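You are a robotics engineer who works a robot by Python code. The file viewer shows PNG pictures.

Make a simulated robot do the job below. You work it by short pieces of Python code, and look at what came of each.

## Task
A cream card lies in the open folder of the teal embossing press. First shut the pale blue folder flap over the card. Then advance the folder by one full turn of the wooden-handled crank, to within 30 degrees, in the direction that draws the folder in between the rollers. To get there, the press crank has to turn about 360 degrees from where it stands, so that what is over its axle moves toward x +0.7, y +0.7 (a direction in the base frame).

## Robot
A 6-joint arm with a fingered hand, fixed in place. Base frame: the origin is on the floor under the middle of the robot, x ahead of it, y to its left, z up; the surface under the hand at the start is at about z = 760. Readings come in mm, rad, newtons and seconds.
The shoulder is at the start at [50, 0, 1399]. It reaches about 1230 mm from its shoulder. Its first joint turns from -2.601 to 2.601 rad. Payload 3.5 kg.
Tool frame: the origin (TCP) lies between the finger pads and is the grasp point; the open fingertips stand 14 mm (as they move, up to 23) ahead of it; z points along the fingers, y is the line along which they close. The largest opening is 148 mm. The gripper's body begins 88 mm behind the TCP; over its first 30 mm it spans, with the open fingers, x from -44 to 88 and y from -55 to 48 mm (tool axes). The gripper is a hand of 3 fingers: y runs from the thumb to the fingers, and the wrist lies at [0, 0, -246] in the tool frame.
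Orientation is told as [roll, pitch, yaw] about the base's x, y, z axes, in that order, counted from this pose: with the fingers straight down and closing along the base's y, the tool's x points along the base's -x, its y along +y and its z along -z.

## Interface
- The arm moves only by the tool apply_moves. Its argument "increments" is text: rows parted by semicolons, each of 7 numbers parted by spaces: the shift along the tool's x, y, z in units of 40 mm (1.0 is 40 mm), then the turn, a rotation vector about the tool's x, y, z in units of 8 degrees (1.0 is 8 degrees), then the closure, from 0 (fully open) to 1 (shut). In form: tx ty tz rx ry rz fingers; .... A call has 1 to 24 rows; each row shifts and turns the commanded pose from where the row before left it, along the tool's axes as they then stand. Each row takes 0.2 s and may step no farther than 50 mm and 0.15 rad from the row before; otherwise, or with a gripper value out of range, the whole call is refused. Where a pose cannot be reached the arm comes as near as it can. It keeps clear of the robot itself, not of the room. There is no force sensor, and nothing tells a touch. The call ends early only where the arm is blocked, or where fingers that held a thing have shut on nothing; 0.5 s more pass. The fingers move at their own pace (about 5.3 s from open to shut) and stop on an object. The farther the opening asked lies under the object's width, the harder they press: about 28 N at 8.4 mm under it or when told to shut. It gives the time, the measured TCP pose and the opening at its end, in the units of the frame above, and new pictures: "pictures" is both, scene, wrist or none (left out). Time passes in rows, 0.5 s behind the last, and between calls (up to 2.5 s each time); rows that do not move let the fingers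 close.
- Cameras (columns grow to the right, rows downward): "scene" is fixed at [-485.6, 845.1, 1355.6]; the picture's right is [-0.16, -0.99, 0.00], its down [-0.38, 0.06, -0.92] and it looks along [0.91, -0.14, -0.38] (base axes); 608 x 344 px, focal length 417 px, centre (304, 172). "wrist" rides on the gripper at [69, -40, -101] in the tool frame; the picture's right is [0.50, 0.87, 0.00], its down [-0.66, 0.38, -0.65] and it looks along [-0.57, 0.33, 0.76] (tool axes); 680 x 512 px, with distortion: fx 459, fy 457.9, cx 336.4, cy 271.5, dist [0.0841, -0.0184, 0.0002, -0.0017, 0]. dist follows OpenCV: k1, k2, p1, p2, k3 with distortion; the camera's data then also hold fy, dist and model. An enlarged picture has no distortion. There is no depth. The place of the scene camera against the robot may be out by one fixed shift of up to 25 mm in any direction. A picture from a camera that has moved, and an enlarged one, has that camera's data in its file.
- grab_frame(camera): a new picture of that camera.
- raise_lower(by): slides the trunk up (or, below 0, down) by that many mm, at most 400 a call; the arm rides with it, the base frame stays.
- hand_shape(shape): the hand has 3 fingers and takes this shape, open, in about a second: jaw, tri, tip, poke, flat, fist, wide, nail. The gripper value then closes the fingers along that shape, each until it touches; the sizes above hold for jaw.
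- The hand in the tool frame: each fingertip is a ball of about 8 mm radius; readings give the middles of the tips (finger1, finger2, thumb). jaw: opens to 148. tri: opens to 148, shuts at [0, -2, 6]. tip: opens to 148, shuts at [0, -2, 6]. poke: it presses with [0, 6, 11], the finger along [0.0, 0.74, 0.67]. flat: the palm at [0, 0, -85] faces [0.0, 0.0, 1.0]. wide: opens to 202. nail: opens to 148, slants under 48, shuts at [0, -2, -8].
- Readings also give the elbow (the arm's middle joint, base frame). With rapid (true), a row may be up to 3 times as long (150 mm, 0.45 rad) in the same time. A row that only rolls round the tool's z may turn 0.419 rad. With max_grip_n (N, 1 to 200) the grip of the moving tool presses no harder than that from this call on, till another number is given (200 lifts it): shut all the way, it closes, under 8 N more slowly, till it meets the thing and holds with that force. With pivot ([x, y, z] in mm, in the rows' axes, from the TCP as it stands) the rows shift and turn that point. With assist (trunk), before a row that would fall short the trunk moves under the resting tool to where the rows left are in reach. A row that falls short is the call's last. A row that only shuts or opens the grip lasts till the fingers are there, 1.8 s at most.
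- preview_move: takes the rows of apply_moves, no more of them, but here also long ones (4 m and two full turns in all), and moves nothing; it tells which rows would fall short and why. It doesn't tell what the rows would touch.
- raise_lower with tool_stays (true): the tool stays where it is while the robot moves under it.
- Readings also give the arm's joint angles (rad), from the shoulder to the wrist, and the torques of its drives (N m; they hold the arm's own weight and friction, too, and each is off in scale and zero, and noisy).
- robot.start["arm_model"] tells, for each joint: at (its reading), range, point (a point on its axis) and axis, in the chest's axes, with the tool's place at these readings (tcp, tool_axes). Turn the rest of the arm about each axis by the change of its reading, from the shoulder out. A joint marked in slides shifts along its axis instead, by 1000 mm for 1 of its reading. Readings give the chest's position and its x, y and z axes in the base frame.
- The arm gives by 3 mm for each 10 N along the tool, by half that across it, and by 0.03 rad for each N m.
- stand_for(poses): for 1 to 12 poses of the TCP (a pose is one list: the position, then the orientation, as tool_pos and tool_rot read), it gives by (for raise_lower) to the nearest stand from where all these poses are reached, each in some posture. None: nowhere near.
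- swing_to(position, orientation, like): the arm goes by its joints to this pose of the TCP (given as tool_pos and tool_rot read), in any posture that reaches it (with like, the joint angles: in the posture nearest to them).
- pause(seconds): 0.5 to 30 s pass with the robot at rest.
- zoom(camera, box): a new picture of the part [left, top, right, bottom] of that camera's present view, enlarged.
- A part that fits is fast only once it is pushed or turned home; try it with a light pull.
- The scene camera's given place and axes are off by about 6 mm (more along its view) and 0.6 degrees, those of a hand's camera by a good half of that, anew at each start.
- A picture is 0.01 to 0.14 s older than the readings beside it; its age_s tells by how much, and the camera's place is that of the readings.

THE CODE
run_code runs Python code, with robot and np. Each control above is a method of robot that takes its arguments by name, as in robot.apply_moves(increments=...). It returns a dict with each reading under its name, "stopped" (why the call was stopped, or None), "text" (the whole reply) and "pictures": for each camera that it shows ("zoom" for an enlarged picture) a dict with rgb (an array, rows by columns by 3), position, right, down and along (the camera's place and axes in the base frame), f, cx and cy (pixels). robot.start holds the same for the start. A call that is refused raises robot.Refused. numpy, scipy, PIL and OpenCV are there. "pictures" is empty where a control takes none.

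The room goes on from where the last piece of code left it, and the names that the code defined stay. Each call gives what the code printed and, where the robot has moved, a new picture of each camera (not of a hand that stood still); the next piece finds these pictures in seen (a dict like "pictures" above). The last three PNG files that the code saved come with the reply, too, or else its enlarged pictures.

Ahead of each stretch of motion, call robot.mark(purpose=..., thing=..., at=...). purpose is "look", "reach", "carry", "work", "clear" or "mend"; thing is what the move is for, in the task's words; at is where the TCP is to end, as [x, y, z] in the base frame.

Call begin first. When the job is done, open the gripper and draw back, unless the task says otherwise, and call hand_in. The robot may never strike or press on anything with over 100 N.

Request:
begin()

```text
The code runs in /workdir/runs/start0.
time_s: 0.0
tool_pos: [228.9, 590.4, 1152.7]
tool_rot: [0.0, 0.0, 0.0]
finger_gap: 148.1
shape: jaw
fingertips: [[70.6, 40.7, 6.3], [-71.2, 41.1, 5.9], [0.1, -81.9, 6.1]]
joint angles: [-1.278, 0.0, 0.089, 0.089, 0.0, -1.571, -0.293]
joint torques: [-0.15, -0.01, -0.02, -0.11, 0.0, -0.06, 0.01]
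elbow: [198.0, 496.0, 1399.4]
trunk travel left (down, up): [-914.0, 56.0]
chest position: [0.1, -0.9, 1398.7]
chest axes: [[1.0, 0.0, 0.0001], [0.0, 1.0, -0.0001], [-0.0001, 0.0001, 1.0]]
at 0 s; pictures: scene, wrist
```

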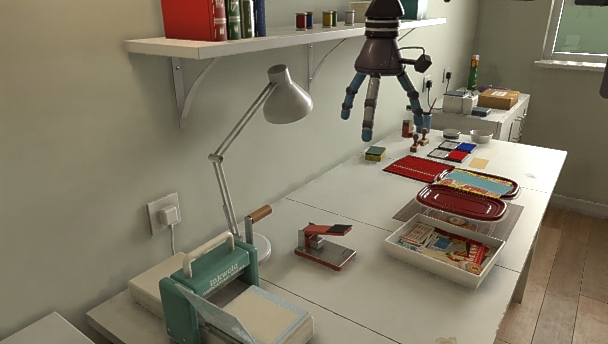

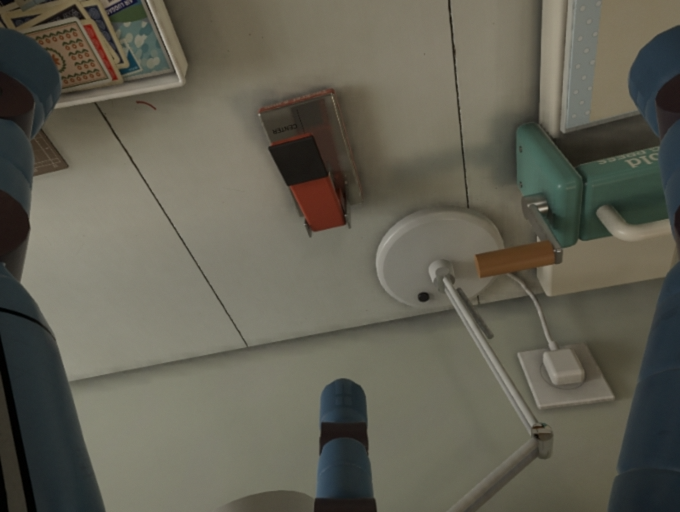

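```python
import json
from PIL import Image
s=robot.start
for k,v in s.items():
    if k!='pictures': print(k, v)
for c,p in s['pictures'].items():
    print(c,{k:(v if k!='rgb' else v.shape) for k,v in p.items()})
z=robot.zoom(camera='scene',box=[120,190,330,344])
print({k:(v if k!='rgb' else v.shape) for k,v in z['pictures']['zoom'].items()})
z2=robot.zoom(camera='wrist',box=[440,0,680,320])
```

```text
stopped None
text time_s: 0.0
tool_pos: [228.9, 590.4, 1152.7]
tool_rot: [0.0, 0.0, 0.0]
finger_gap: 148.1
shape: jaw
fingertips: [[70.6, 40.7, 6.3], [-71.2, 41.1, 5.9], [0.1, -81.9, 6.1]]
joint angles: [-1.278, 0.0, 0.089, 0.089, 0.0, -1.571, -0.293]
joint torques: [-0.15, -0.01, -0.02, -0.11, 0.0, -0.06, 0.01]
elbow: [198.0, 496.0, 1399.4]
trunk travel left (down, up): [-914.0, 56.0]
chest position: [0.1, -0.9, 1398.7]
chest axes: [[1.0, 0.0, 0.0001], [0.0, 1.0, -0.0001], [-0.0001, 0.0001, 1.0]]
time_s 0.0
tool_pos [228.9, 590.4, 1152.7]
tool_rot [0.0, 0.0, 0.0]
finger_gap 148.1
shape jaw
fingertips [[70.6, 40.7, 6.3], [-71.2, 41.1, 5.9], [0.1, -81.9, 6.1]]
joint angles [-1.278, 0.0, 0.089, 0.089, 0.0, -1.571, -0.293]
joint torques [-0.15, -0.01, -0.02, -0.11, 0.0, -0.06, 0.01]
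elbow [198.0, 496.0, 1399.4]
trunk travel left (down, up) [-914.0, 56.0]
chest position [0.1, -0.9, 1398.7]
chest axes [[1.0, 0.0, 0.0001], [0.0, 1.0, -0.0001], [-0.0001, 0.0001, 1.0]]
arm_model {'at': [-1.27688, 0.0, 0.08831, 0.08831, 0.0, -1.5708, -0.29391], 'range': [[-2.56563, 2.56563], [0.0, 0.0], [0.0, 0.27925], [0.0, 0.27925], [-2.86234, 2.86234], [-2.00713, 2.00713], [-3.00197, 3.00197]], 'point': [[50.1, -0.2, -109.9], [50.1, -0.2, 0.1], [168.4, 390.7, 0.1], [199.8, 494.4, 0.1], [199.8, 494.4, 0.1], [228.8, 590.2, 0.1], [228.8, 590.2, -64.9]], 'axis': [[-0.0001, 0.0001, -1.0], [0.0, 0.0, 0.0], [0.2897, 0.9571, 0.0001], [0.2897, 0.9571, 0.0001], [0.2897, 0.9571, 0.0001], [0.9571, -0.2897, -0.0001], [0.0, 0.0001, -1.0]], 'slides': [False, False, True, True, False, False, False], 'tcp': [228.8, 590.2, -245.5], 'tool_axes': [[-1.0, -0.0001, 0.0], [0.0, 1.0, 0.0001], [0.0, 0.0001, -1.0]]}
scene {'position': array([-485.6,  845.1, 1355.6]), 'right': array([-0.157 , -0.9876,  0.    ]), 'down': array([-0.3796,  0.0604, -0.9232]), 'along': array([ 0.9117, -0.145 , -0.3844]), 'f': 416.9, 'cx': 304.0, 'cy': 172.0, 'age_s': 0.043, 'rgb': (344, 608, 3)}
wrist {'position': array([ 160.3,  550.9, 1253.4]), 'right': array([-5.002e-01,  8.659e-01,  2.000e-04]), 'down': array([0.6561, 0.3789, 0.6526]), 'along': array([ 0.565 ,  0.3266, -0.7576]), 'f': 459.0, 'cx': 336.4, 'cy': 271.5, 'fy': 457.9, 'dist': array([ 0.0841, -0.0184,  0.0002, -0.0017,  0.    ]), 'model': 'radial', 'age_s': 0.047, 'rgb': (512, 680, 3)}
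{'position': array([-485.6,  845.1, 1355.6]), 'right': array([-0.157 , -0.9876,  0.    ]), 'down': array([-0.3796,  0.0604, -0.9232]), 'along': array([ 0.9117, -0.145 , -0.3844]), 'f': 931.3, 'cx': 480.5, 'cy': -40.2, 'age_s': 0.043, 'rgb': (344, 608, 3)}
at 0 s; pictures: 002_zoom.png, 003_zoom.png
```

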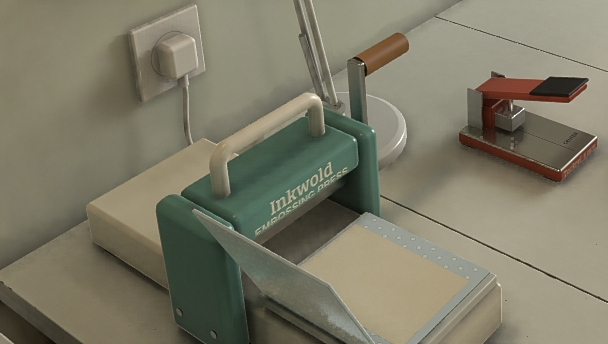

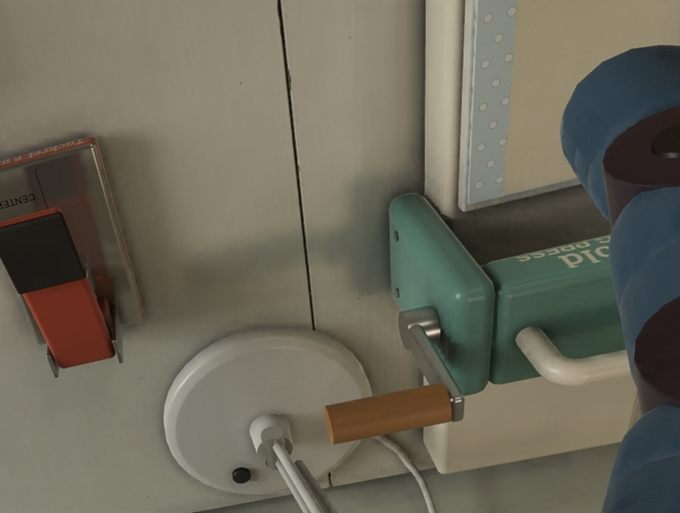

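```python
import cv2
from scipy.spatial.transform import Rotation as Rot
def ray(p,u,v):
    fx=p['f']; fy=p.get('fy',fx)
    if 'dist' in p and p['dist'] is not None:
        K=np.array([[fx,0,p['cx']],[0,fy,p['cy']],[0,0,1.]])
        x,y=cv2.undistortPoints(np.array([[[u,v]]],float),K,np.array(p['dist'],float))[0,0]
    else:
        x=(u-p['cx'])/fx; y=(v-p['cy'])/fy
    d=np.array(p['along'])+x*np.array(p['right'])+y*np.array(p['down'])
    return np.array(p['position'],float), d/np.linalg.norm(d)
def proj(p,P):
    P=np.atleast_2d(np.array(P,float))-np.array(p['position'])
    c=np.stack([P@p['right'],P@p['down'],P@p['along']],1)
    fx=p['f']; fy=p.get('fy',fx)
    K=np.array([[fx,0,p['cx']],[0,fy,p['cy']],[0,0,1.]])
    d=np.array(p['dist'],float) if p.get('dist') is not None else np.zeros(5)
    return cv2.projectPoints(c.reshape(-1,1,3),np.zeros(3),np.zeros(3),K,d)[0].reshape(-1,2)
def tri(*rays):
    A=np.zeros((3,3));b=np.zeros(3)
    for o,d in rays:
        M=np.eye(3)-np.outer(d,d);A+=M;b+=M@o
    P=np.linalg.solve(A,b)
    return P,[round(float(np.linalg.norm(np.cross(P-o,d))),1) for o,d in rays]
def onz(r,z):
    o,d=r; return o+d*(z-o[2])/d[2]
np.set_printoptions(precision=3,suppress=True)
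def Z(cam,box,name,scale=2):
    p=robot.zoom(camera=cam,box=box)['pictures']['zoom']
    im=Image.fromarray(p['rgb']); 
    if scale!=1:
        im=im.resize((im.width*scale,im.height*scale),Image.LANCZOS)
        p=dict(p); p['f']*=scale; p['cx']=(p['cx']+.5)*scale-.5; p['cy']=(p['cy']+.5)*scale-.5
        if 'fy' in p: p['fy']*=scale
        p['rgb']=np.array(im)
    im.save(name+'.png'); return p
sA=Z('scene',[210,195,310,252],'sA')
sB=Z('scene',[160,255,320,345],'sB')
wA=Z('wrist',[460,170,620,290],'wA')
print({k:v for k,v in wA.items() if k!='rgb'})
```

```text
Traceback (most recent call last):
  File "code2", line 39, in <module>
    sB=Z('scene',[160,255,320,345],'sB')
  File "code2", line 30, in Z
    p=robot.zoom(camera=cam,box=box)['pictures']['zoom']
      ~~~~~~~~~~^^^^^^^^^^^^^^^^^^^^
Refused: 345 is not a number from 0 to 344
at 0 s; pictures: sA.png
```

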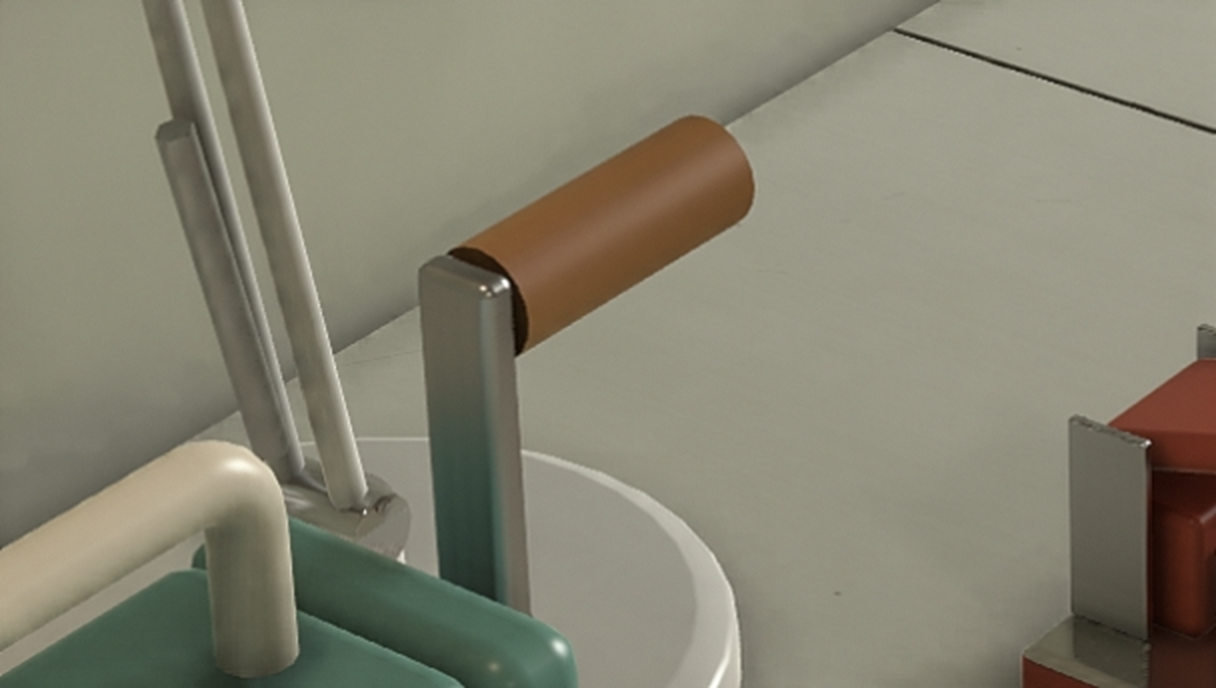

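```python
sB=Z('scene',[160,254,320,344],'sB')
wA=Z('wrist',[460,170,620,290],'wA')
wB=Z('wrist',[480,20,680,170],'wB')
print({k:v for k,v in wA.items() if k!='rgb'})
```

```text
{'position': array([ 160.3,  550.9, 1253.4]), 'right': array([-0.5  ,  0.866,  0.   ]), 'down': array([0.656, 0.379, 0.653]), 'along': array([ 0.565,  0.327, -0.758]), 'f': 3947.6, 'cx': -1036.5, 'cy': 867.9, 'age_s': 0.047}
at 0 s; pictures: sB.png, wA.png, wB.png
```

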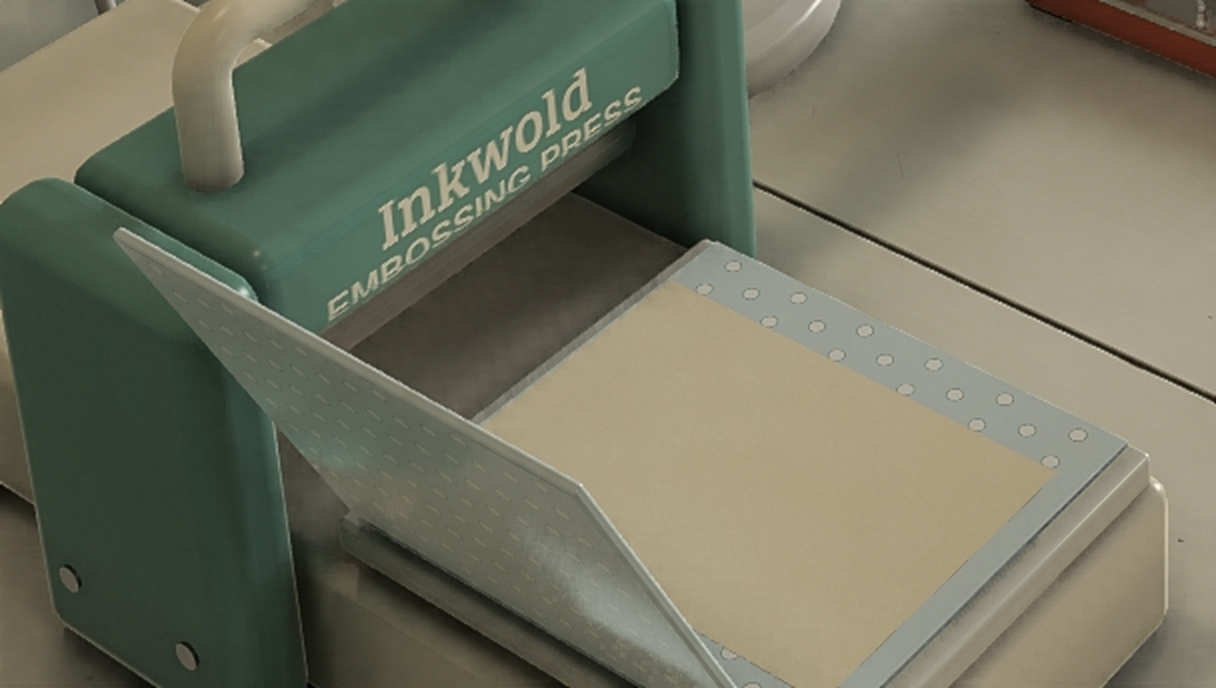

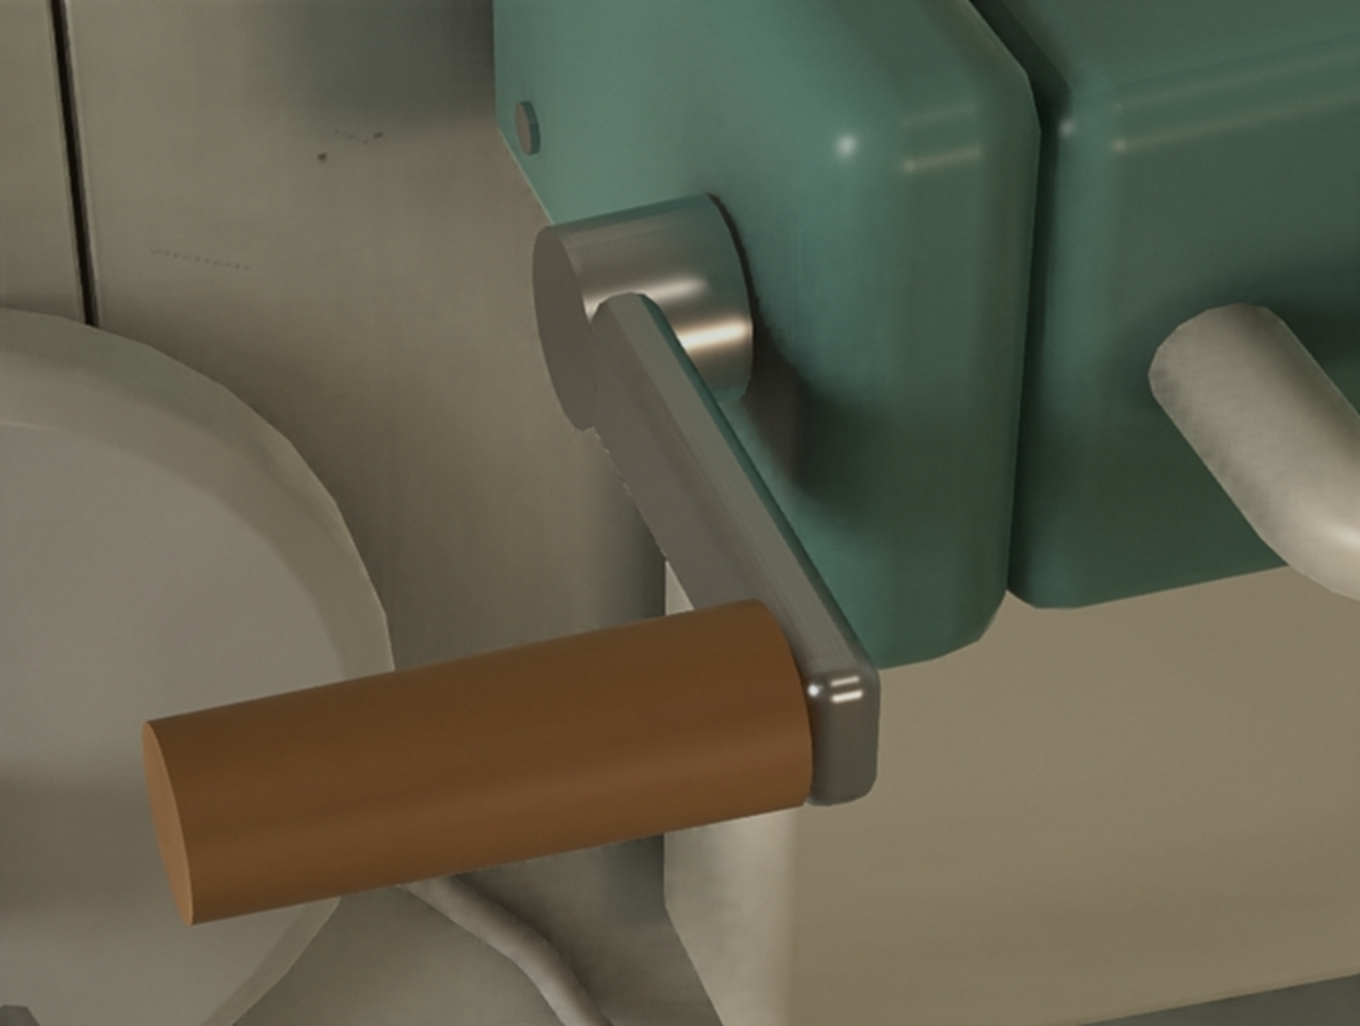

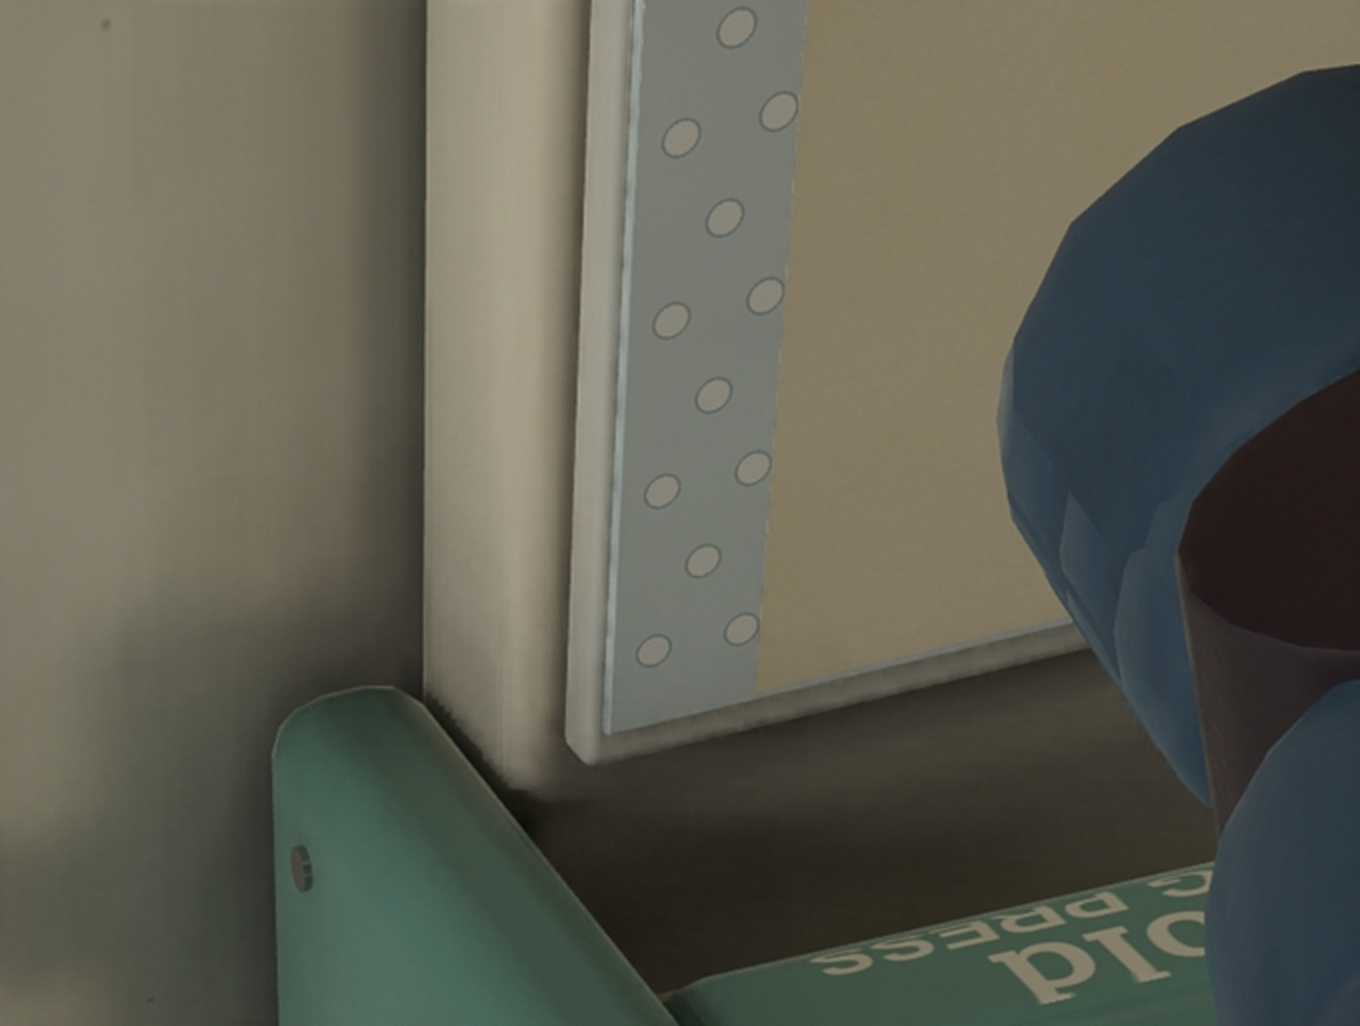

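```python
S0=s['pictures']['scene'];W0=s['pictures']['wrist']
pairs={'htip':((sA,719,167),(wA,169,822)),'hbase':((sA,488,301),(wA,782,703)),
'fcorner':((sB,716,241),(wB,606,733)),'card':((sB,670,279),(wB,756,693)),
'd1':((sB,733,266),(wB,654,650)),'d2':((sB,704,289),(wB,741,629)),'d3':((sB,798,298),(wB,662,491)),'d4':((sB,865,331),(wB,671,320)),'d5':((sB,934,365),(wB,681,137)),
'post':((sA,257,655),(wA,1215,365)),
'plug':((S0,169,214),(W0,563,366)),
'seam':((sA,893,30),(W0,247,346)),
}
P={}
for k,(a,b) in pairs.items():
    P[k],e=tri(ray(*a),ray(*b)); print(k,P[k],e)
print(robot.preview_move(increments="0 0 5 0 0 0 0")['text'])
```

```text
htip [328.346 794.432 932.259] [2.4, 2.4]
hbase [284.138 837.742 932.881] [2.4, 2.4]
fcorner [213.889 837.173 820.022] [1.3, 1.3]
card [199.049 849.963 820.963] [1.5, 1.5]
d1 [202.001 833.251 820.573] [1.3, 1.3]
d2 [193.869 841.248 820.587] [1.3, 1.3]
d3 [186.171 817.167 820.54 ] [1.1, 1.1]
d4 [170.229 801.035 820.557] [0.9, 0.9]
d5 [154.274 784.922 820.615] [0.7, 0.7]
post [243.2   879.674 892.084] [2.5, 2.5]
plug [ 421.825 1023.868  890.083] [3.2, 3.2]
seam [749.607 718.695 750.373] [2.5, 2.5]
would fall short: row 1 (row 1: the arm can't take that pose from this posture; short by 199.0 mm and 0.0 rad; the last pose is in reach with the trunk moved by -200.0 mm; with assist the robot looks for a place from which the rows are in reach)
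fingertips at the last pose, as now bent (base frame): [[158.0, 631.0, 947.0], [300.0, 631.0, 947.0], [229.0, 508.0, 947.0]]
at 0 s; pictures: scene, wrist
```

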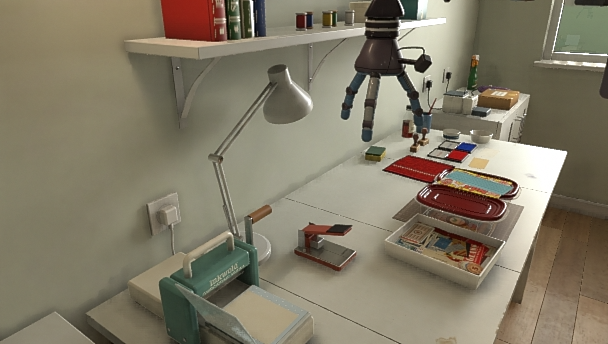

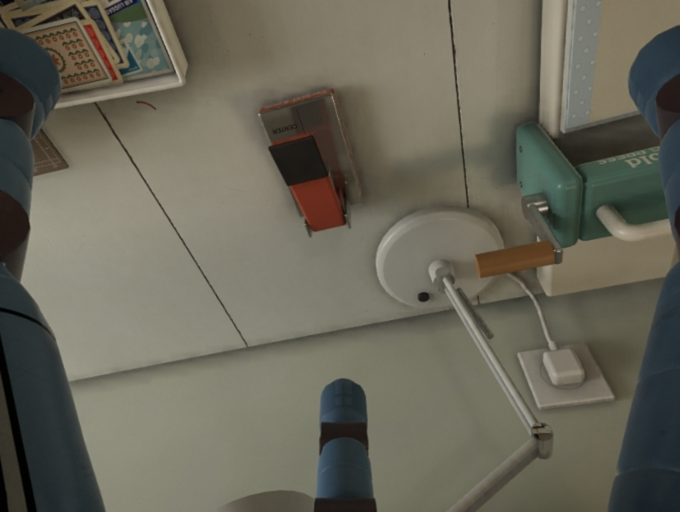

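```python
U=P['d1']-P['d5'];U[2]=0;U/=np.linalg.norm(U);A=np.array([U[1],-U[0],0]);Zv=np.array([0,0,1.])
print(U,A,np.degrees(np.arctan2(U[1],U[0])))
O=P['hbase'].copy();O[2]=0
def L(p): d=np.array(p)-O; return np.array([d@U,d@A,d[2]])
def G(u,a,z): return O+u*U+a*A+z*Zv
def onplane(r,p0,n):
    o,d=r; return o+d*((p0-o)@n)/(d@n)
for k in P: print(k,L(P[k]))
print('hub',L(onplane(ray(wA,566,328),P['hbase'],A)))
for n,px in dict(hinge=(355,515),fc2=(1128,443),card2=(1056,470),card3=(840,690),card4=(700,637)).items(): print(n,L(onz(ray(sB,*px),820.5)))
print('flap top near roller',L(onplane(ray(sB,118,232),P['fcorner'],U)))
fc2=onz(ray(sB,1128,443),820.5)
print('flap top far',L(onplane(ray(sB,582,487),fc2,U)))
sC=Z('scene',[190,50,370,280],'sC')
wC=Z('wrist',[220,70,620,512],'wC')
sD=Z('scene',[320,0,460,150],'sD')
```

```text
[0.703 0.712 0.   ] [ 0.712 -0.703  0.   ] 45.35954719233411
htip [  0.247  61.887 932.259]
hbase [  0.      0.    932.881]
fcorner [-49.766 -49.585 820.022]
card [-51.093 -69.13  820.963]
d1 [-60.91  -55.287 820.573]
d2 [-60.934 -66.692 820.587]
d3 [-83.476 -55.249 820.54 ]
d4 [-106.157  -55.257  820.557]
d5 [-128.833  -55.287  820.615]
post [  1.07  -58.592 892.084]
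plug [229.18  -32.814 890.083]
seam [242.359 414.845 750.373]
hub [  2.131  -0.    863.523]
hinge [ -51.057 -176.437  820.5  ]
fc2 [-185.475  -50.013  820.5  ]
card2 [-176.765  -67.773  820.5  ]
card3 [-178.931 -151.286  820.5  ]
card4 [-143.299 -157.64   820.5  ]
flap top near roller [ -49.766 -227.757  933.649]
flap top far [-185.475 -228.604  936.951]
at 0 s; pictures: sC.png, wC.png, sD.png
```

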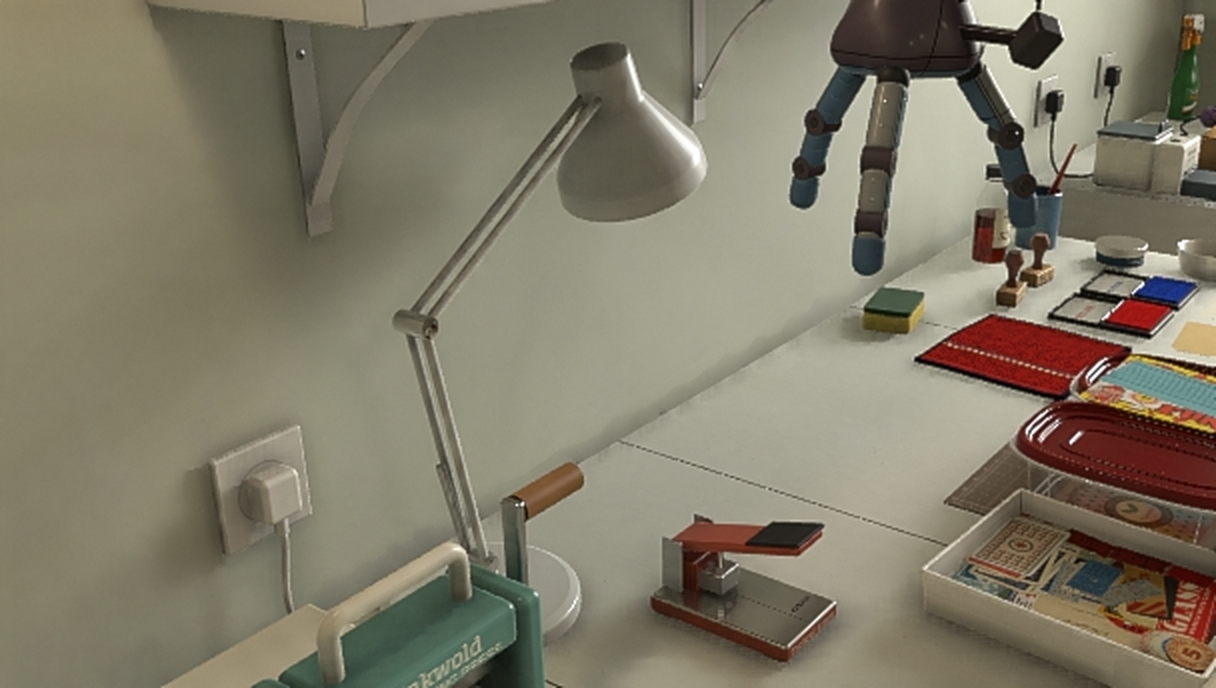

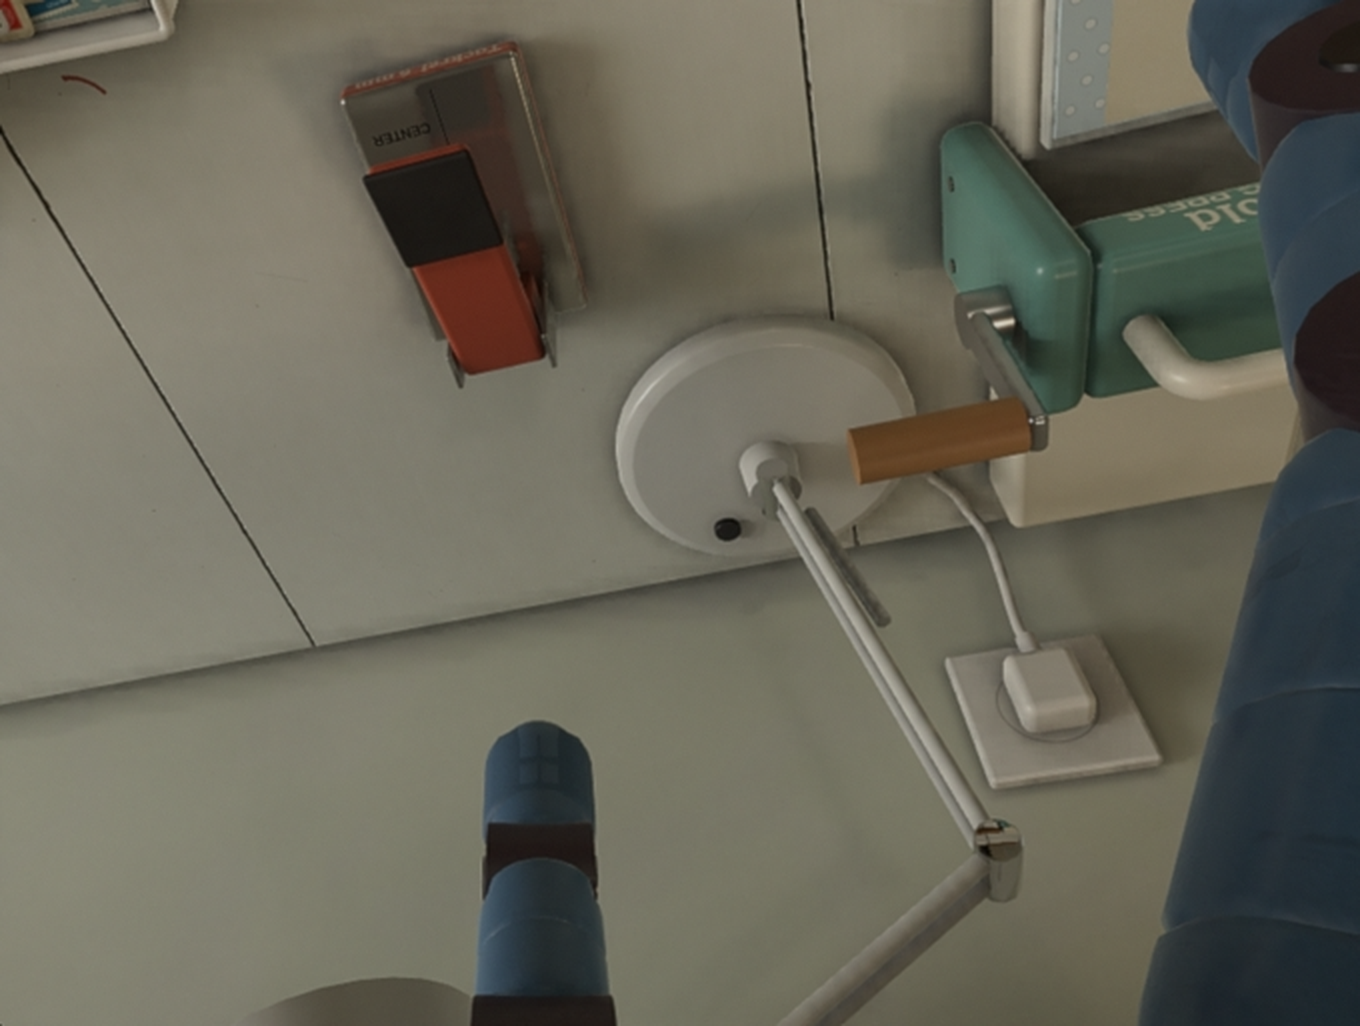

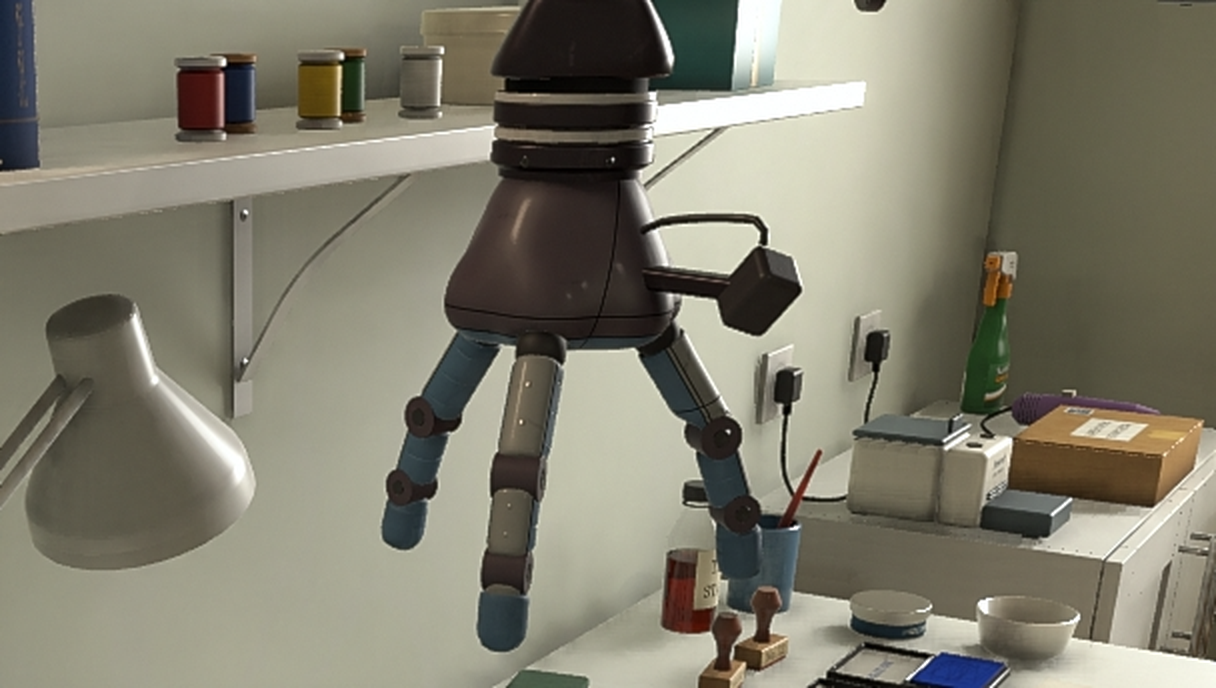

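```python
pairs={'lamp_elbow':((sC,418,323),(wC,998,860)),'lamp_post':((sC,482,565),(wC,775,492)),
'pad_far':((sC,822,523),(wC,365,176)),'pad_near':((sC,800,547),(wC,468,150)),'punch_base':((sC,787,648),(wC,514,50)),
'punch_ear':((sC,664,538),(wC,553,366)),'tray_c':((sC,924,572),(wC,166,36))}
for k,(a,b) in pairs.items():
    P[k],e=tri(ray(*a),ray(*b)); print(k,P[k],L(P[k]),e)
d=P['lamp_elbow']-P['lamp_post'];d[2]=0;d/=np.linalg.norm(d);n=np.cross(d,Zv)
for px in [(630,185),(600,55),(705,170),(610,220)]:
    p=onplane(ray(sC,*px),P['lamp_post'],n);print('lamp head',p,L(p),proj(wC,p))
p,e=tri(ray(sC,630,195),ray(wC,380,1080));print(p,L(p),e)
# table edge
for px in [(567,150),(495,340),(88,318),(540,235)]:
    p=onz(ray(S0,*px),752);print('table',p,L(p))
print('start tcp',L(s['tool_pos']),'shoulder',L([50,0,0]))
# hand as seen by the scene camera
R0=np.diag([-1,1,-1.])
for t in s['fingertips']:
    print(proj(sD,np.array(s['tool_pos'])+R0@np.array(t)))
print('handle dia',np.linalg.norm(onplane(ray(wA,147,722),P['htip'],A)-onplane(ray(wA,192,923),P['htip'],A)))
print('side plate a', L(onz(ray(wA,728,295),863.5)))
```

```text
lamp_elbow [ 403.031  902.484 1031.475] [ 129.607   39.105 1031.475] [3.4, 3.4]
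lamp_post [437.424 871.242 799.986] [131.544  85.529 799.986] [5.5, 5.5]
pad_far [357.592 594.394 855.123] [-121.537  223.255  855.123] [2.0, 2.0]
pad_near [326.608 622.391 854.998] [-123.387  181.536  854.998] [0.3, 0.3]
punch_base [310.15  633.311 773.907] [-127.182  162.153  773.907] [0.4, 0.4]
punch_ear [418.    716.236 819.249] [  7.604 180.624 819.249] [1.2, 1.2]
tray_c [371.741 501.306 792.56 ] [-177.83   298.731  792.56 ] [0.1, 0.1]
lamp head [ 607.02   717.188 1073.995] [ 141.097  314.449 1073.995] [[ 328.065 1055.5  ]]
lamp head [ 577.235  744.244 1194.004] [ 139.419  274.245 1194.004] [[ 393.036 1441.934]]
lamp head [ 701.04   631.783 1061.834] [ 146.393  441.357 1061.834] [[  67.028 1061.849]]
lamp head [ 583.794  738.286 1048.938] [ 139.789  283.098 1048.938] [[404.707 982.883]]
[ 569.121  724.034 1084.156] [ 119.338  282.671 1084.156] [9.2, 9.2]
table [1011.681 -541.638  752.   ] [-470.258 1486.898  752.   ]
table [ 62.443 387.769 752.   ] [-475.945  158.434  752.   ]
table [ 247.979 1175.884  752.   ] [ 215.191 -263.326  752.   ]
table [396.294  44.459 752.   ] [-485.638  637.207  752.   ]
start tcp [-214.805  134.493 1152.7  ] shoulder [-760.597  422.048    0.   ]
[[515.934 613.699]]
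[[416.505 515.944]]
[[753.767 548.001]]
handle dia 21.649437777744467
side plate a [  2.448 -18.154 863.5  ]
at 0 s; pictures: none, as the robot has not moved
```

```python
from scipy.optimize import least_squares
AM=s['arm_model']
def fk(q,chest):
    p=np.array(AM['tcp'],float);R=np.array(AM['tool_axes'],float).T
    for i in range(6,-1,-1):
        d=q[i]-AM['at'][i];ax=np.array(AM['axis'][i],float)
        if np.linalg.norm(ax)<.5: continue
        ax/=np.linalg.norm(ax)
        if AM['slides'][i]: p=p+ax*d*1000
        else:
            r=Rot.from_rotvec(ax*d).as_matrix();o=np.array(AM['point'][i]);p=o+r@(p-o);R=r@R
    return p+np.array(chest),Rot.from_matrix(R).as_matrix()
def q7(x): return [x[0],0,x[1],x[1],x[2],x[3],x[4]]
def ik(p,R,chest,x0):
    def f(x):
        pp,RR=fk(q7(x),chest); return np.r_[pp-p,300*Rot.from_matrix(RR.T@R).as_rotvec()]
    r=least_squares(f,x0); return r.x,np.linalg.norm(r.fun)
def Rof(rpy): return Rot.from_euler('xyz',rpy).as_matrix()@R0
def Rtilt(t,skew=0):
    z=U*np.cos(t)-Zv*np.sin(t);x=A;y=np.cross(z,x)
    return np.stack([x,y,z],1)@Rot.from_rotvec([0,-skew,0]).as_matrix()
WR=np.array([0,0,-245.6])
from scipy.optimize import brentq
def pose_for(pt,off,zw,skew=0):
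    "tool point off at base point pt with the wrist at height zw"
    off=np.array(off,float)
    t=brentq(lambda t:(pt+Rtilt(t,skew)@(WR-off))[2]-zw,-.6,1.35)
    R=Rtilt(t,skew);return pt-R@off,R,t
zw=999;ch=[0,0,zw]
F1=np.array([71,41,6.])
x=np.array([-1.8,.2,1.,-1.,-1.5])
for nm,pt in [('pre',G(-122,-250,905)),('top',G(-122,-185,925)),('end',G(-122,-80,832))]:
    p,R,t=pose_for(pt,F1,zw);x,e=ik(p,R,ch,x);print(nm,p,np.degrees(t).round(1),x,round(e,2))
for th in range(0,361,30):
    pt=G(2+70*np.sin(np.radians(th)),38,863+70*np.cos(np.radians(th)))
    p,R,t=pose_for(pt,[0,0,0],zw);x,e=ik(p,R,ch,x);print(th,p,np.degrees(t).round(1),x,round(e,2),L(p+R@WR))
wF1=Z('wrist',[560,0,680,130],'wF1',1);wF2=Z('wrist',[0,0,120,150],'wF2',1);wT=Z('wrist',[290,360,400,450],'wT',1)
```

```text
pre [-27.927 978.574 946.333] 12.4 [-1.867  0.202 -1.326 -1.088 -1.687] 0.16
top [ 15.904 930.452 966.434] 7.6 [-1.835  0.172 -1.417 -1.049 -1.648] 0.15
end [102.511 868.721 870.044] 31.7 [-1.701  0.143 -0.907 -1.021 -1.959] 0.14
0 [312.581 812.464 933.   ] 15.6 [-1.423  0.106 -1.128 -0.68  -1.924] 0.11 [-234.566   38.     999.   ]
30 [337.174 837.368 923.622] 17.9 [-1.39   0.121 -1.05  -0.666 -1.994] 0.11 [-196.747   38.     999.   ]
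60 [355.178 855.599 898.   ] 24.3 [-1.362  0.136 -0.874 -0.696 -2.142] 0.11 [-161.25   38.    999.  ]
90 [361.767 862.272 863.   ] 33.6 [-1.341  0.148 -0.665 -0.781 -2.307] 0.11 [-132.508   38.     999.   ]
120 [355.178 855.599 828.   ] 44.1 [-1.328  0.156 -0.484 -0.906 -2.436] 0.11 [-113.669   38.     999.   ]
150 [337.174 837.368 802.378] 53.2 [-1.325  0.158 -0.364 -1.029 -2.506] 0.12 [-110.171   38.     999.   ]
180 [312.581 812.464 793.   ] 57.0 [-1.34   0.148 -0.326 -1.088 -2.512] 0.12 [-131.729   38.     999.   ]
210 [287.988 787.561 802.378] 53.2 [-1.376  0.128 -0.392 -1.048 -2.451] 0.11 [-180.171   38.     999.   ]
240 [269.985 769.33  828.   ] 44.1 [-1.423  0.106 -0.546 -0.953 -2.332] 0.11 [-234.912   38.     999.   ]
270 [263.395 762.657 863.   ] 33.6 [-1.459  0.091 -0.749 -0.858 -2.184] 0.11 [-272.508   38.     999.   ]
300 [269.985 769.33  898.   ] 24.3 [-1.469  0.087 -0.946 -0.781 -2.044] 0.11 [-282.493   38.     999.   ]
330 [287.988 787.561 923.622] 17.9 [-1.453  0.093 -1.087 -0.721 -1.947] 0.11 [-266.747   38.     999.   ]
360 [312.581 812.464 933.   ] 15.6 [-1.423  0.106 -1.128 -0.68  -1.924] 0.11 [-234.566   38.     999.   ]
at 0 s; pictures: wF1.png, wF2.png, wT.png
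```

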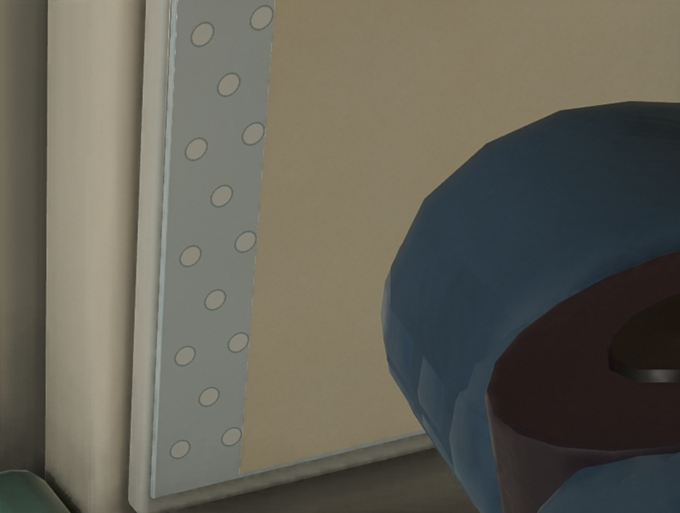

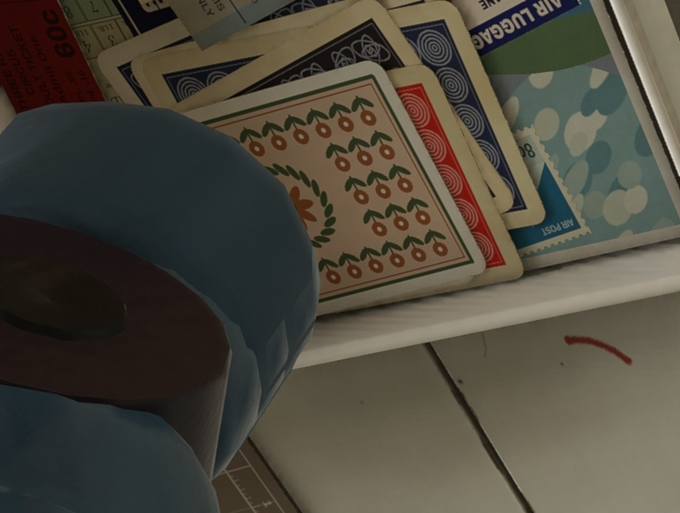

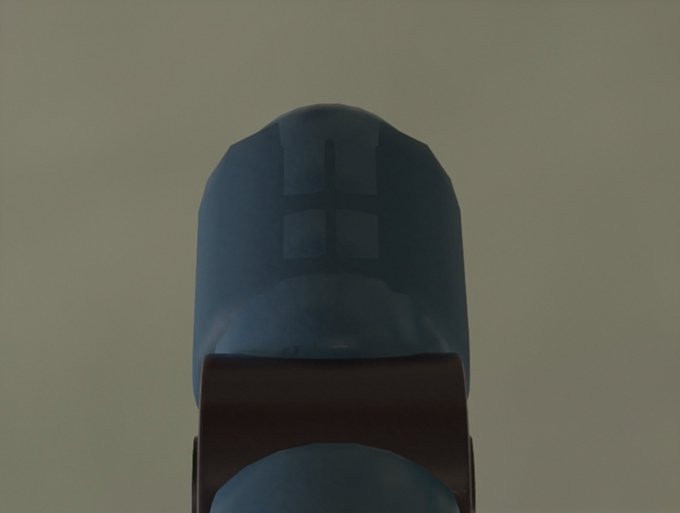

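```python
cmd=[np.array(s['tool_pos'],float),Rof(s['tool_rot'])]
def rows_for(poses,grips,start=None):
    p,R=start or cmd; out=[]
    if np.isscalar(grips): grips=[grips]*len(poses)
    for (p2,R2),g in zip(poses,grips):
        d=R.T@(p2-p); r=Rot.from_matrix(R.T@R2).as_rotvec()
        assert np.linalg.norm(d)<=50 and np.linalg.norm(r)<=.15,(d,r)
        out.append(' '.join('%.5f'%v for v in np.r_[d/40,np.degrees(r)/8,g])); p,R=p2,R2
    return '; '.join(out)
log=[]
def report(r):
    log.append(r)
    p=np.array(r['tool_pos']);R=Rof(r['tool_rot'])
    print(r['text']);print('stopped',r['stopped'],'| L',L(p),'| err',p-cmd[0],np.degrees(Rot.from_matrix(cmd[1].T@R).as_rotvec()))
    print('tips L',[L(p+R@np.array(t)).round(1).tolist() for t in r['fingertips']])
def go(poses,grips,**kw):
    r=robot.apply_moves(increments=rows_for(poses,grips),**kw)
    cmd[0],cmd[1]=poses[-1][0].copy(),poses[-1][1].copy()
    report(r);return r
def ease(n,ramp=.25):
    t=(np.arange(n)+.5)/n; v=np.minimum(1,np.minimum(t,1-t)/ramp); return np.cumsum(v)/v.sum()
ch0=[0,0,1398.3]
zw=998.3;ch=[0,0,zw]
xs,e0=ik(cmd[0],cmd[1],ch0,np.array([-1.278,.089,0,-1.571,-.293]))
pp,Rp,t=pose_for(G(-122,-254,905),F1,zw)
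xg,e1=ik(pp,Rp,ch,np.array([-1.867,.2,-1.3,-1.1,-1.7]))
print(xs,e0,xg,e1)
path=[fk(q7(xs+(xg-xs)*k),ch0) for k in ease(23,.15)]
for p,R in path[::3]: print(L(p),L(p+R@WR))
pv=robot.preview_move(increments=rows_for(path,0));print(pv['text'])
```

```text
[-1.277  0.088 -0.    -1.571 -0.294] 0.10002186933785986 [-1.869  0.204 -1.329 -1.09  -1.684] 0.15736144146875725
[-212.657  133.021 1152.814] [-214.562  131.302 1398.401]
[-181.168  108.016 1156.187] [-213.059   82.895 1398.409]
[-140.773   62.721 1170.476] [-217.78    13.43  1398.423]
[-107.804    3.985 1195.04 ] [-230.814  -57.796 1398.439]
[ -86.435  -68.334 1228.282] [-252.503 -129.827 1398.456]
[ -80.725 -153.055 1268.058] [-283.083 -201.662 1398.473]
[ -94.184 -247.72  1311.835] [-322.675 -272.266 1398.49 ]
[-117.224 -320.063 1344.288] [-356.76  -321.732 1398.501]
would fall short: row 15, 16, 17, 18, 19, 20, 21, 22, 23 (row 15: the arm would meet the robot's body; short by 6.0 mm and 0.017 rad; no clear posture reaches the last pose from here; with assist the robot looks for a place from which the rows are in reach)
fingertips at the last pose, as now bent (base frame): [[18.0, 929.0, 1305.0], [-83.0, 1029.0, 1305.0], [-14.0, 998.0, 1425.0]]
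at 0 s; pictures: scene, wrist
```

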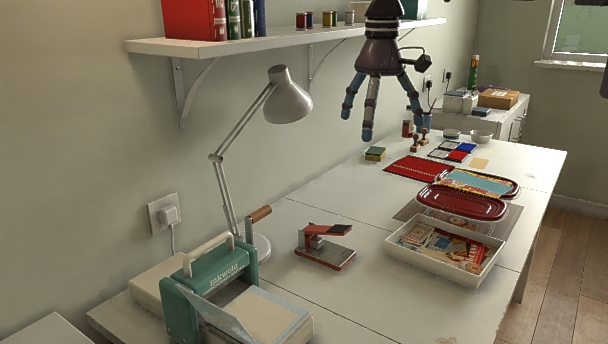

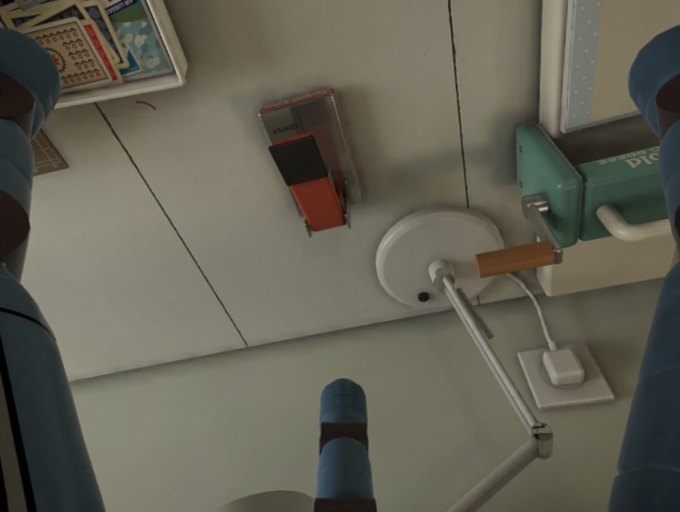

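```python
def long_rows(poses,g=0):
    p,R=cmd; out=[]
    for (p2,R2) in poses:
        d=R.T@(p2-p); r=Rot.from_matrix(R.T@R2).as_rotvec()
        out.append(' '.join('%.5f'%v for v in np.r_[d/40,np.degrees(r)/8,g])); p,R=p2,R2
    return '; '.join(out)
def pose6(p,R): return [float(v) for v in np.r_[p,Rot.from_matrix(R@R0.T).as_euler('xyz')]]
print(xs+(xg-xs)*ease(23,.15)[14])
for nm,m in [('yaw',[1,0,0,0,0]),('ext',[0,1,0,0,0]),('wrist',[0,0,1,1,1]),('yaw+ext',[1,1,0,0,0])]:
    pa=[fk(q7(xs+(xg-xs)*np.array(m)*k),ch0) for k in np.linspace(0,1,21)[1:]]
    print(nm,robot.preview_move(increments=long_rows(pa))['text'])
for nm,pt in [('pre',G(-122,-250,905)),('top',G(-122,-185,925)),('end',G(-122,-80,832))]:
    p,R,t=pose_for(pt,F1,zw);print(nm,robot.stand_for(poses=[pose6(p,R)])['text'])
ps=[pose6(*pose_for(G(2+70*np.sin(np.radians(th)),38,863+70*np.cos(np.radians(th))),[0,0,0],zw)[:2]) for th in range(0,360,30)]
print(robot.stand_for(poses=ps)['text'])
```

```text
[-1.679  0.167 -0.902 -1.245 -1.237]
yaw would fall short: row 14, 15, 16, 17, 18, 19, 20 (row 14: the arm would meet the robot's body; short by 13.0 mm and 0.017 rad; no clear posture reaches the last pose from here; with assist the robot looks for a place from which the rows are in reach)
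fingertips at the last pose, as now bent (base frame): [[-214.0, 583.0, 1147.0], [-96.0, 662.0, 1147.0], [-86.0, 521.0, 1147.0]]
ext every row is in reach
fingertips at the last pose, as now bent (base frame): [[224.0, 853.0, 1147.0], [366.0, 853.0, 1147.0], [295.0, 730.0, 1147.0]]
wrist every row is in reach
fingertips at the last pose, as now bent (base frame): [[475.0, 568.0, 1305.0], [447.0, 707.0, 1305.0], [487.0, 642.0, 1426.0]]
yaw+ext would fall short: row 14, 15, 16, 17, 18, 19, 20 (row 14: the arm would meet the robot's body; short by 16.0 mm and 0.017 rad; no clear posture reaches the last pose from here; with assist the robot looks for a place from which the rows are in reach)
fingertips at the last pose, as now bent (base frame): [[-282.0, 805.0, 1147.0], [-164.0, 884.0, 1147.0], [-154.0, 742.0, 1147.0]]
pre by: None
top by: None
end by: None
by: -400.0
at 0 s; pictures: scene, wrist
```

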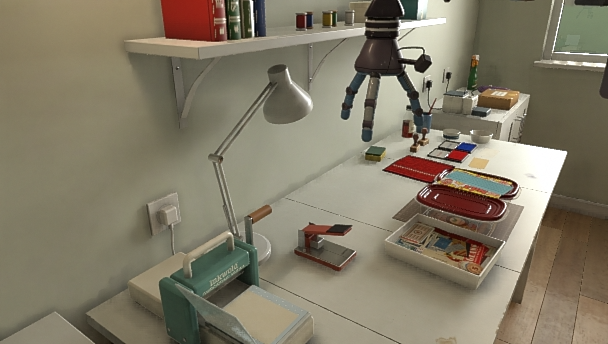

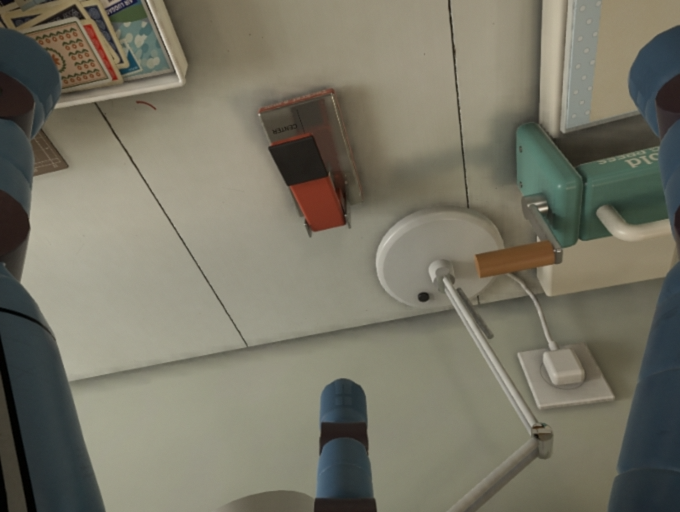

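```python
Rf=Rof([0,0,np.radians(-14.6)])
pf=G(-118,-205,1152.7)
def line(p0,R0_,p1,R1,n,ramp=.25):
    rv=Rot.from_matrix(R0_.T@R1).as_rotvec()
    return [(p0+(p1-p0)*k,R0_@Rot.from_rotvec(rv*k).as_matrix()) for k in ease(n,ramp)]
path=line(cmd[0],cmd[1],pf,Rf,13)
pv=robot.preview_move(increments=rows_for(path,.45));print(pv['text'])
if 'every row' in pv['text']:
    robot.mark(purpose='reach',thing='pale blue folder flap',at=[float(v) for v in G(-118,-205,920)])
    r1=go(path,.45)
```

```text
every row is in reach
fingertips at the last pose, as now bent (base frame): [[-3.0, 955.0, 1147.0], [134.0, 920.0, 1147.0], [34.0, 818.0, 1147.0]]
time_s: 2.9
tool_pos: [67.6, 879.1, 1151.6]
tool_rot: [0.0, 0.001, -0.234]
finger_gap: 81.5
shape: jaw
fingertips: [[40.5, 24.2, 6.2], [-42.3, 24.7, 5.8], [-0.5, -49.1, 6.3]]
joint angles: [-1.55, 0.0, 0.218, 0.218, 0.002, -1.571, 0.213]
joint torques: [0.29, 0.0, -0.01, -0.13, 0.1, 0.05, -0.03]
elbow: [65.3, 774.2, 1399.3]
out of reach, approached as far as the arm can: row 12 (row 12: the arm can't take that pose from this posture; short by 18.0 mm and 0.017 rad)
joints allow a turn about the tool's z of: [2.793, -3.142]
trunk travel left (down, up): [-914.0, 56.0]
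chest position: [0.2, -1.0, 1398.7]
chest axes: [[1.0, 0.0, 0.0], [0.0, 1.0, 0.0], [0.0, 0.0, 1.0]]
stopped None | L [-122.724 -183.133 1151.6  ] | err [ 12.239 -18.726  -1.1  ] [ 0.001  0.057 -1.193]
tips L [[-123.0, -230.3, 1145.4], [-79.7, -159.8, 1145.8], [-164.5, -157.3, 1145.3]]
at 3 s; pictures: scene, wrist
```

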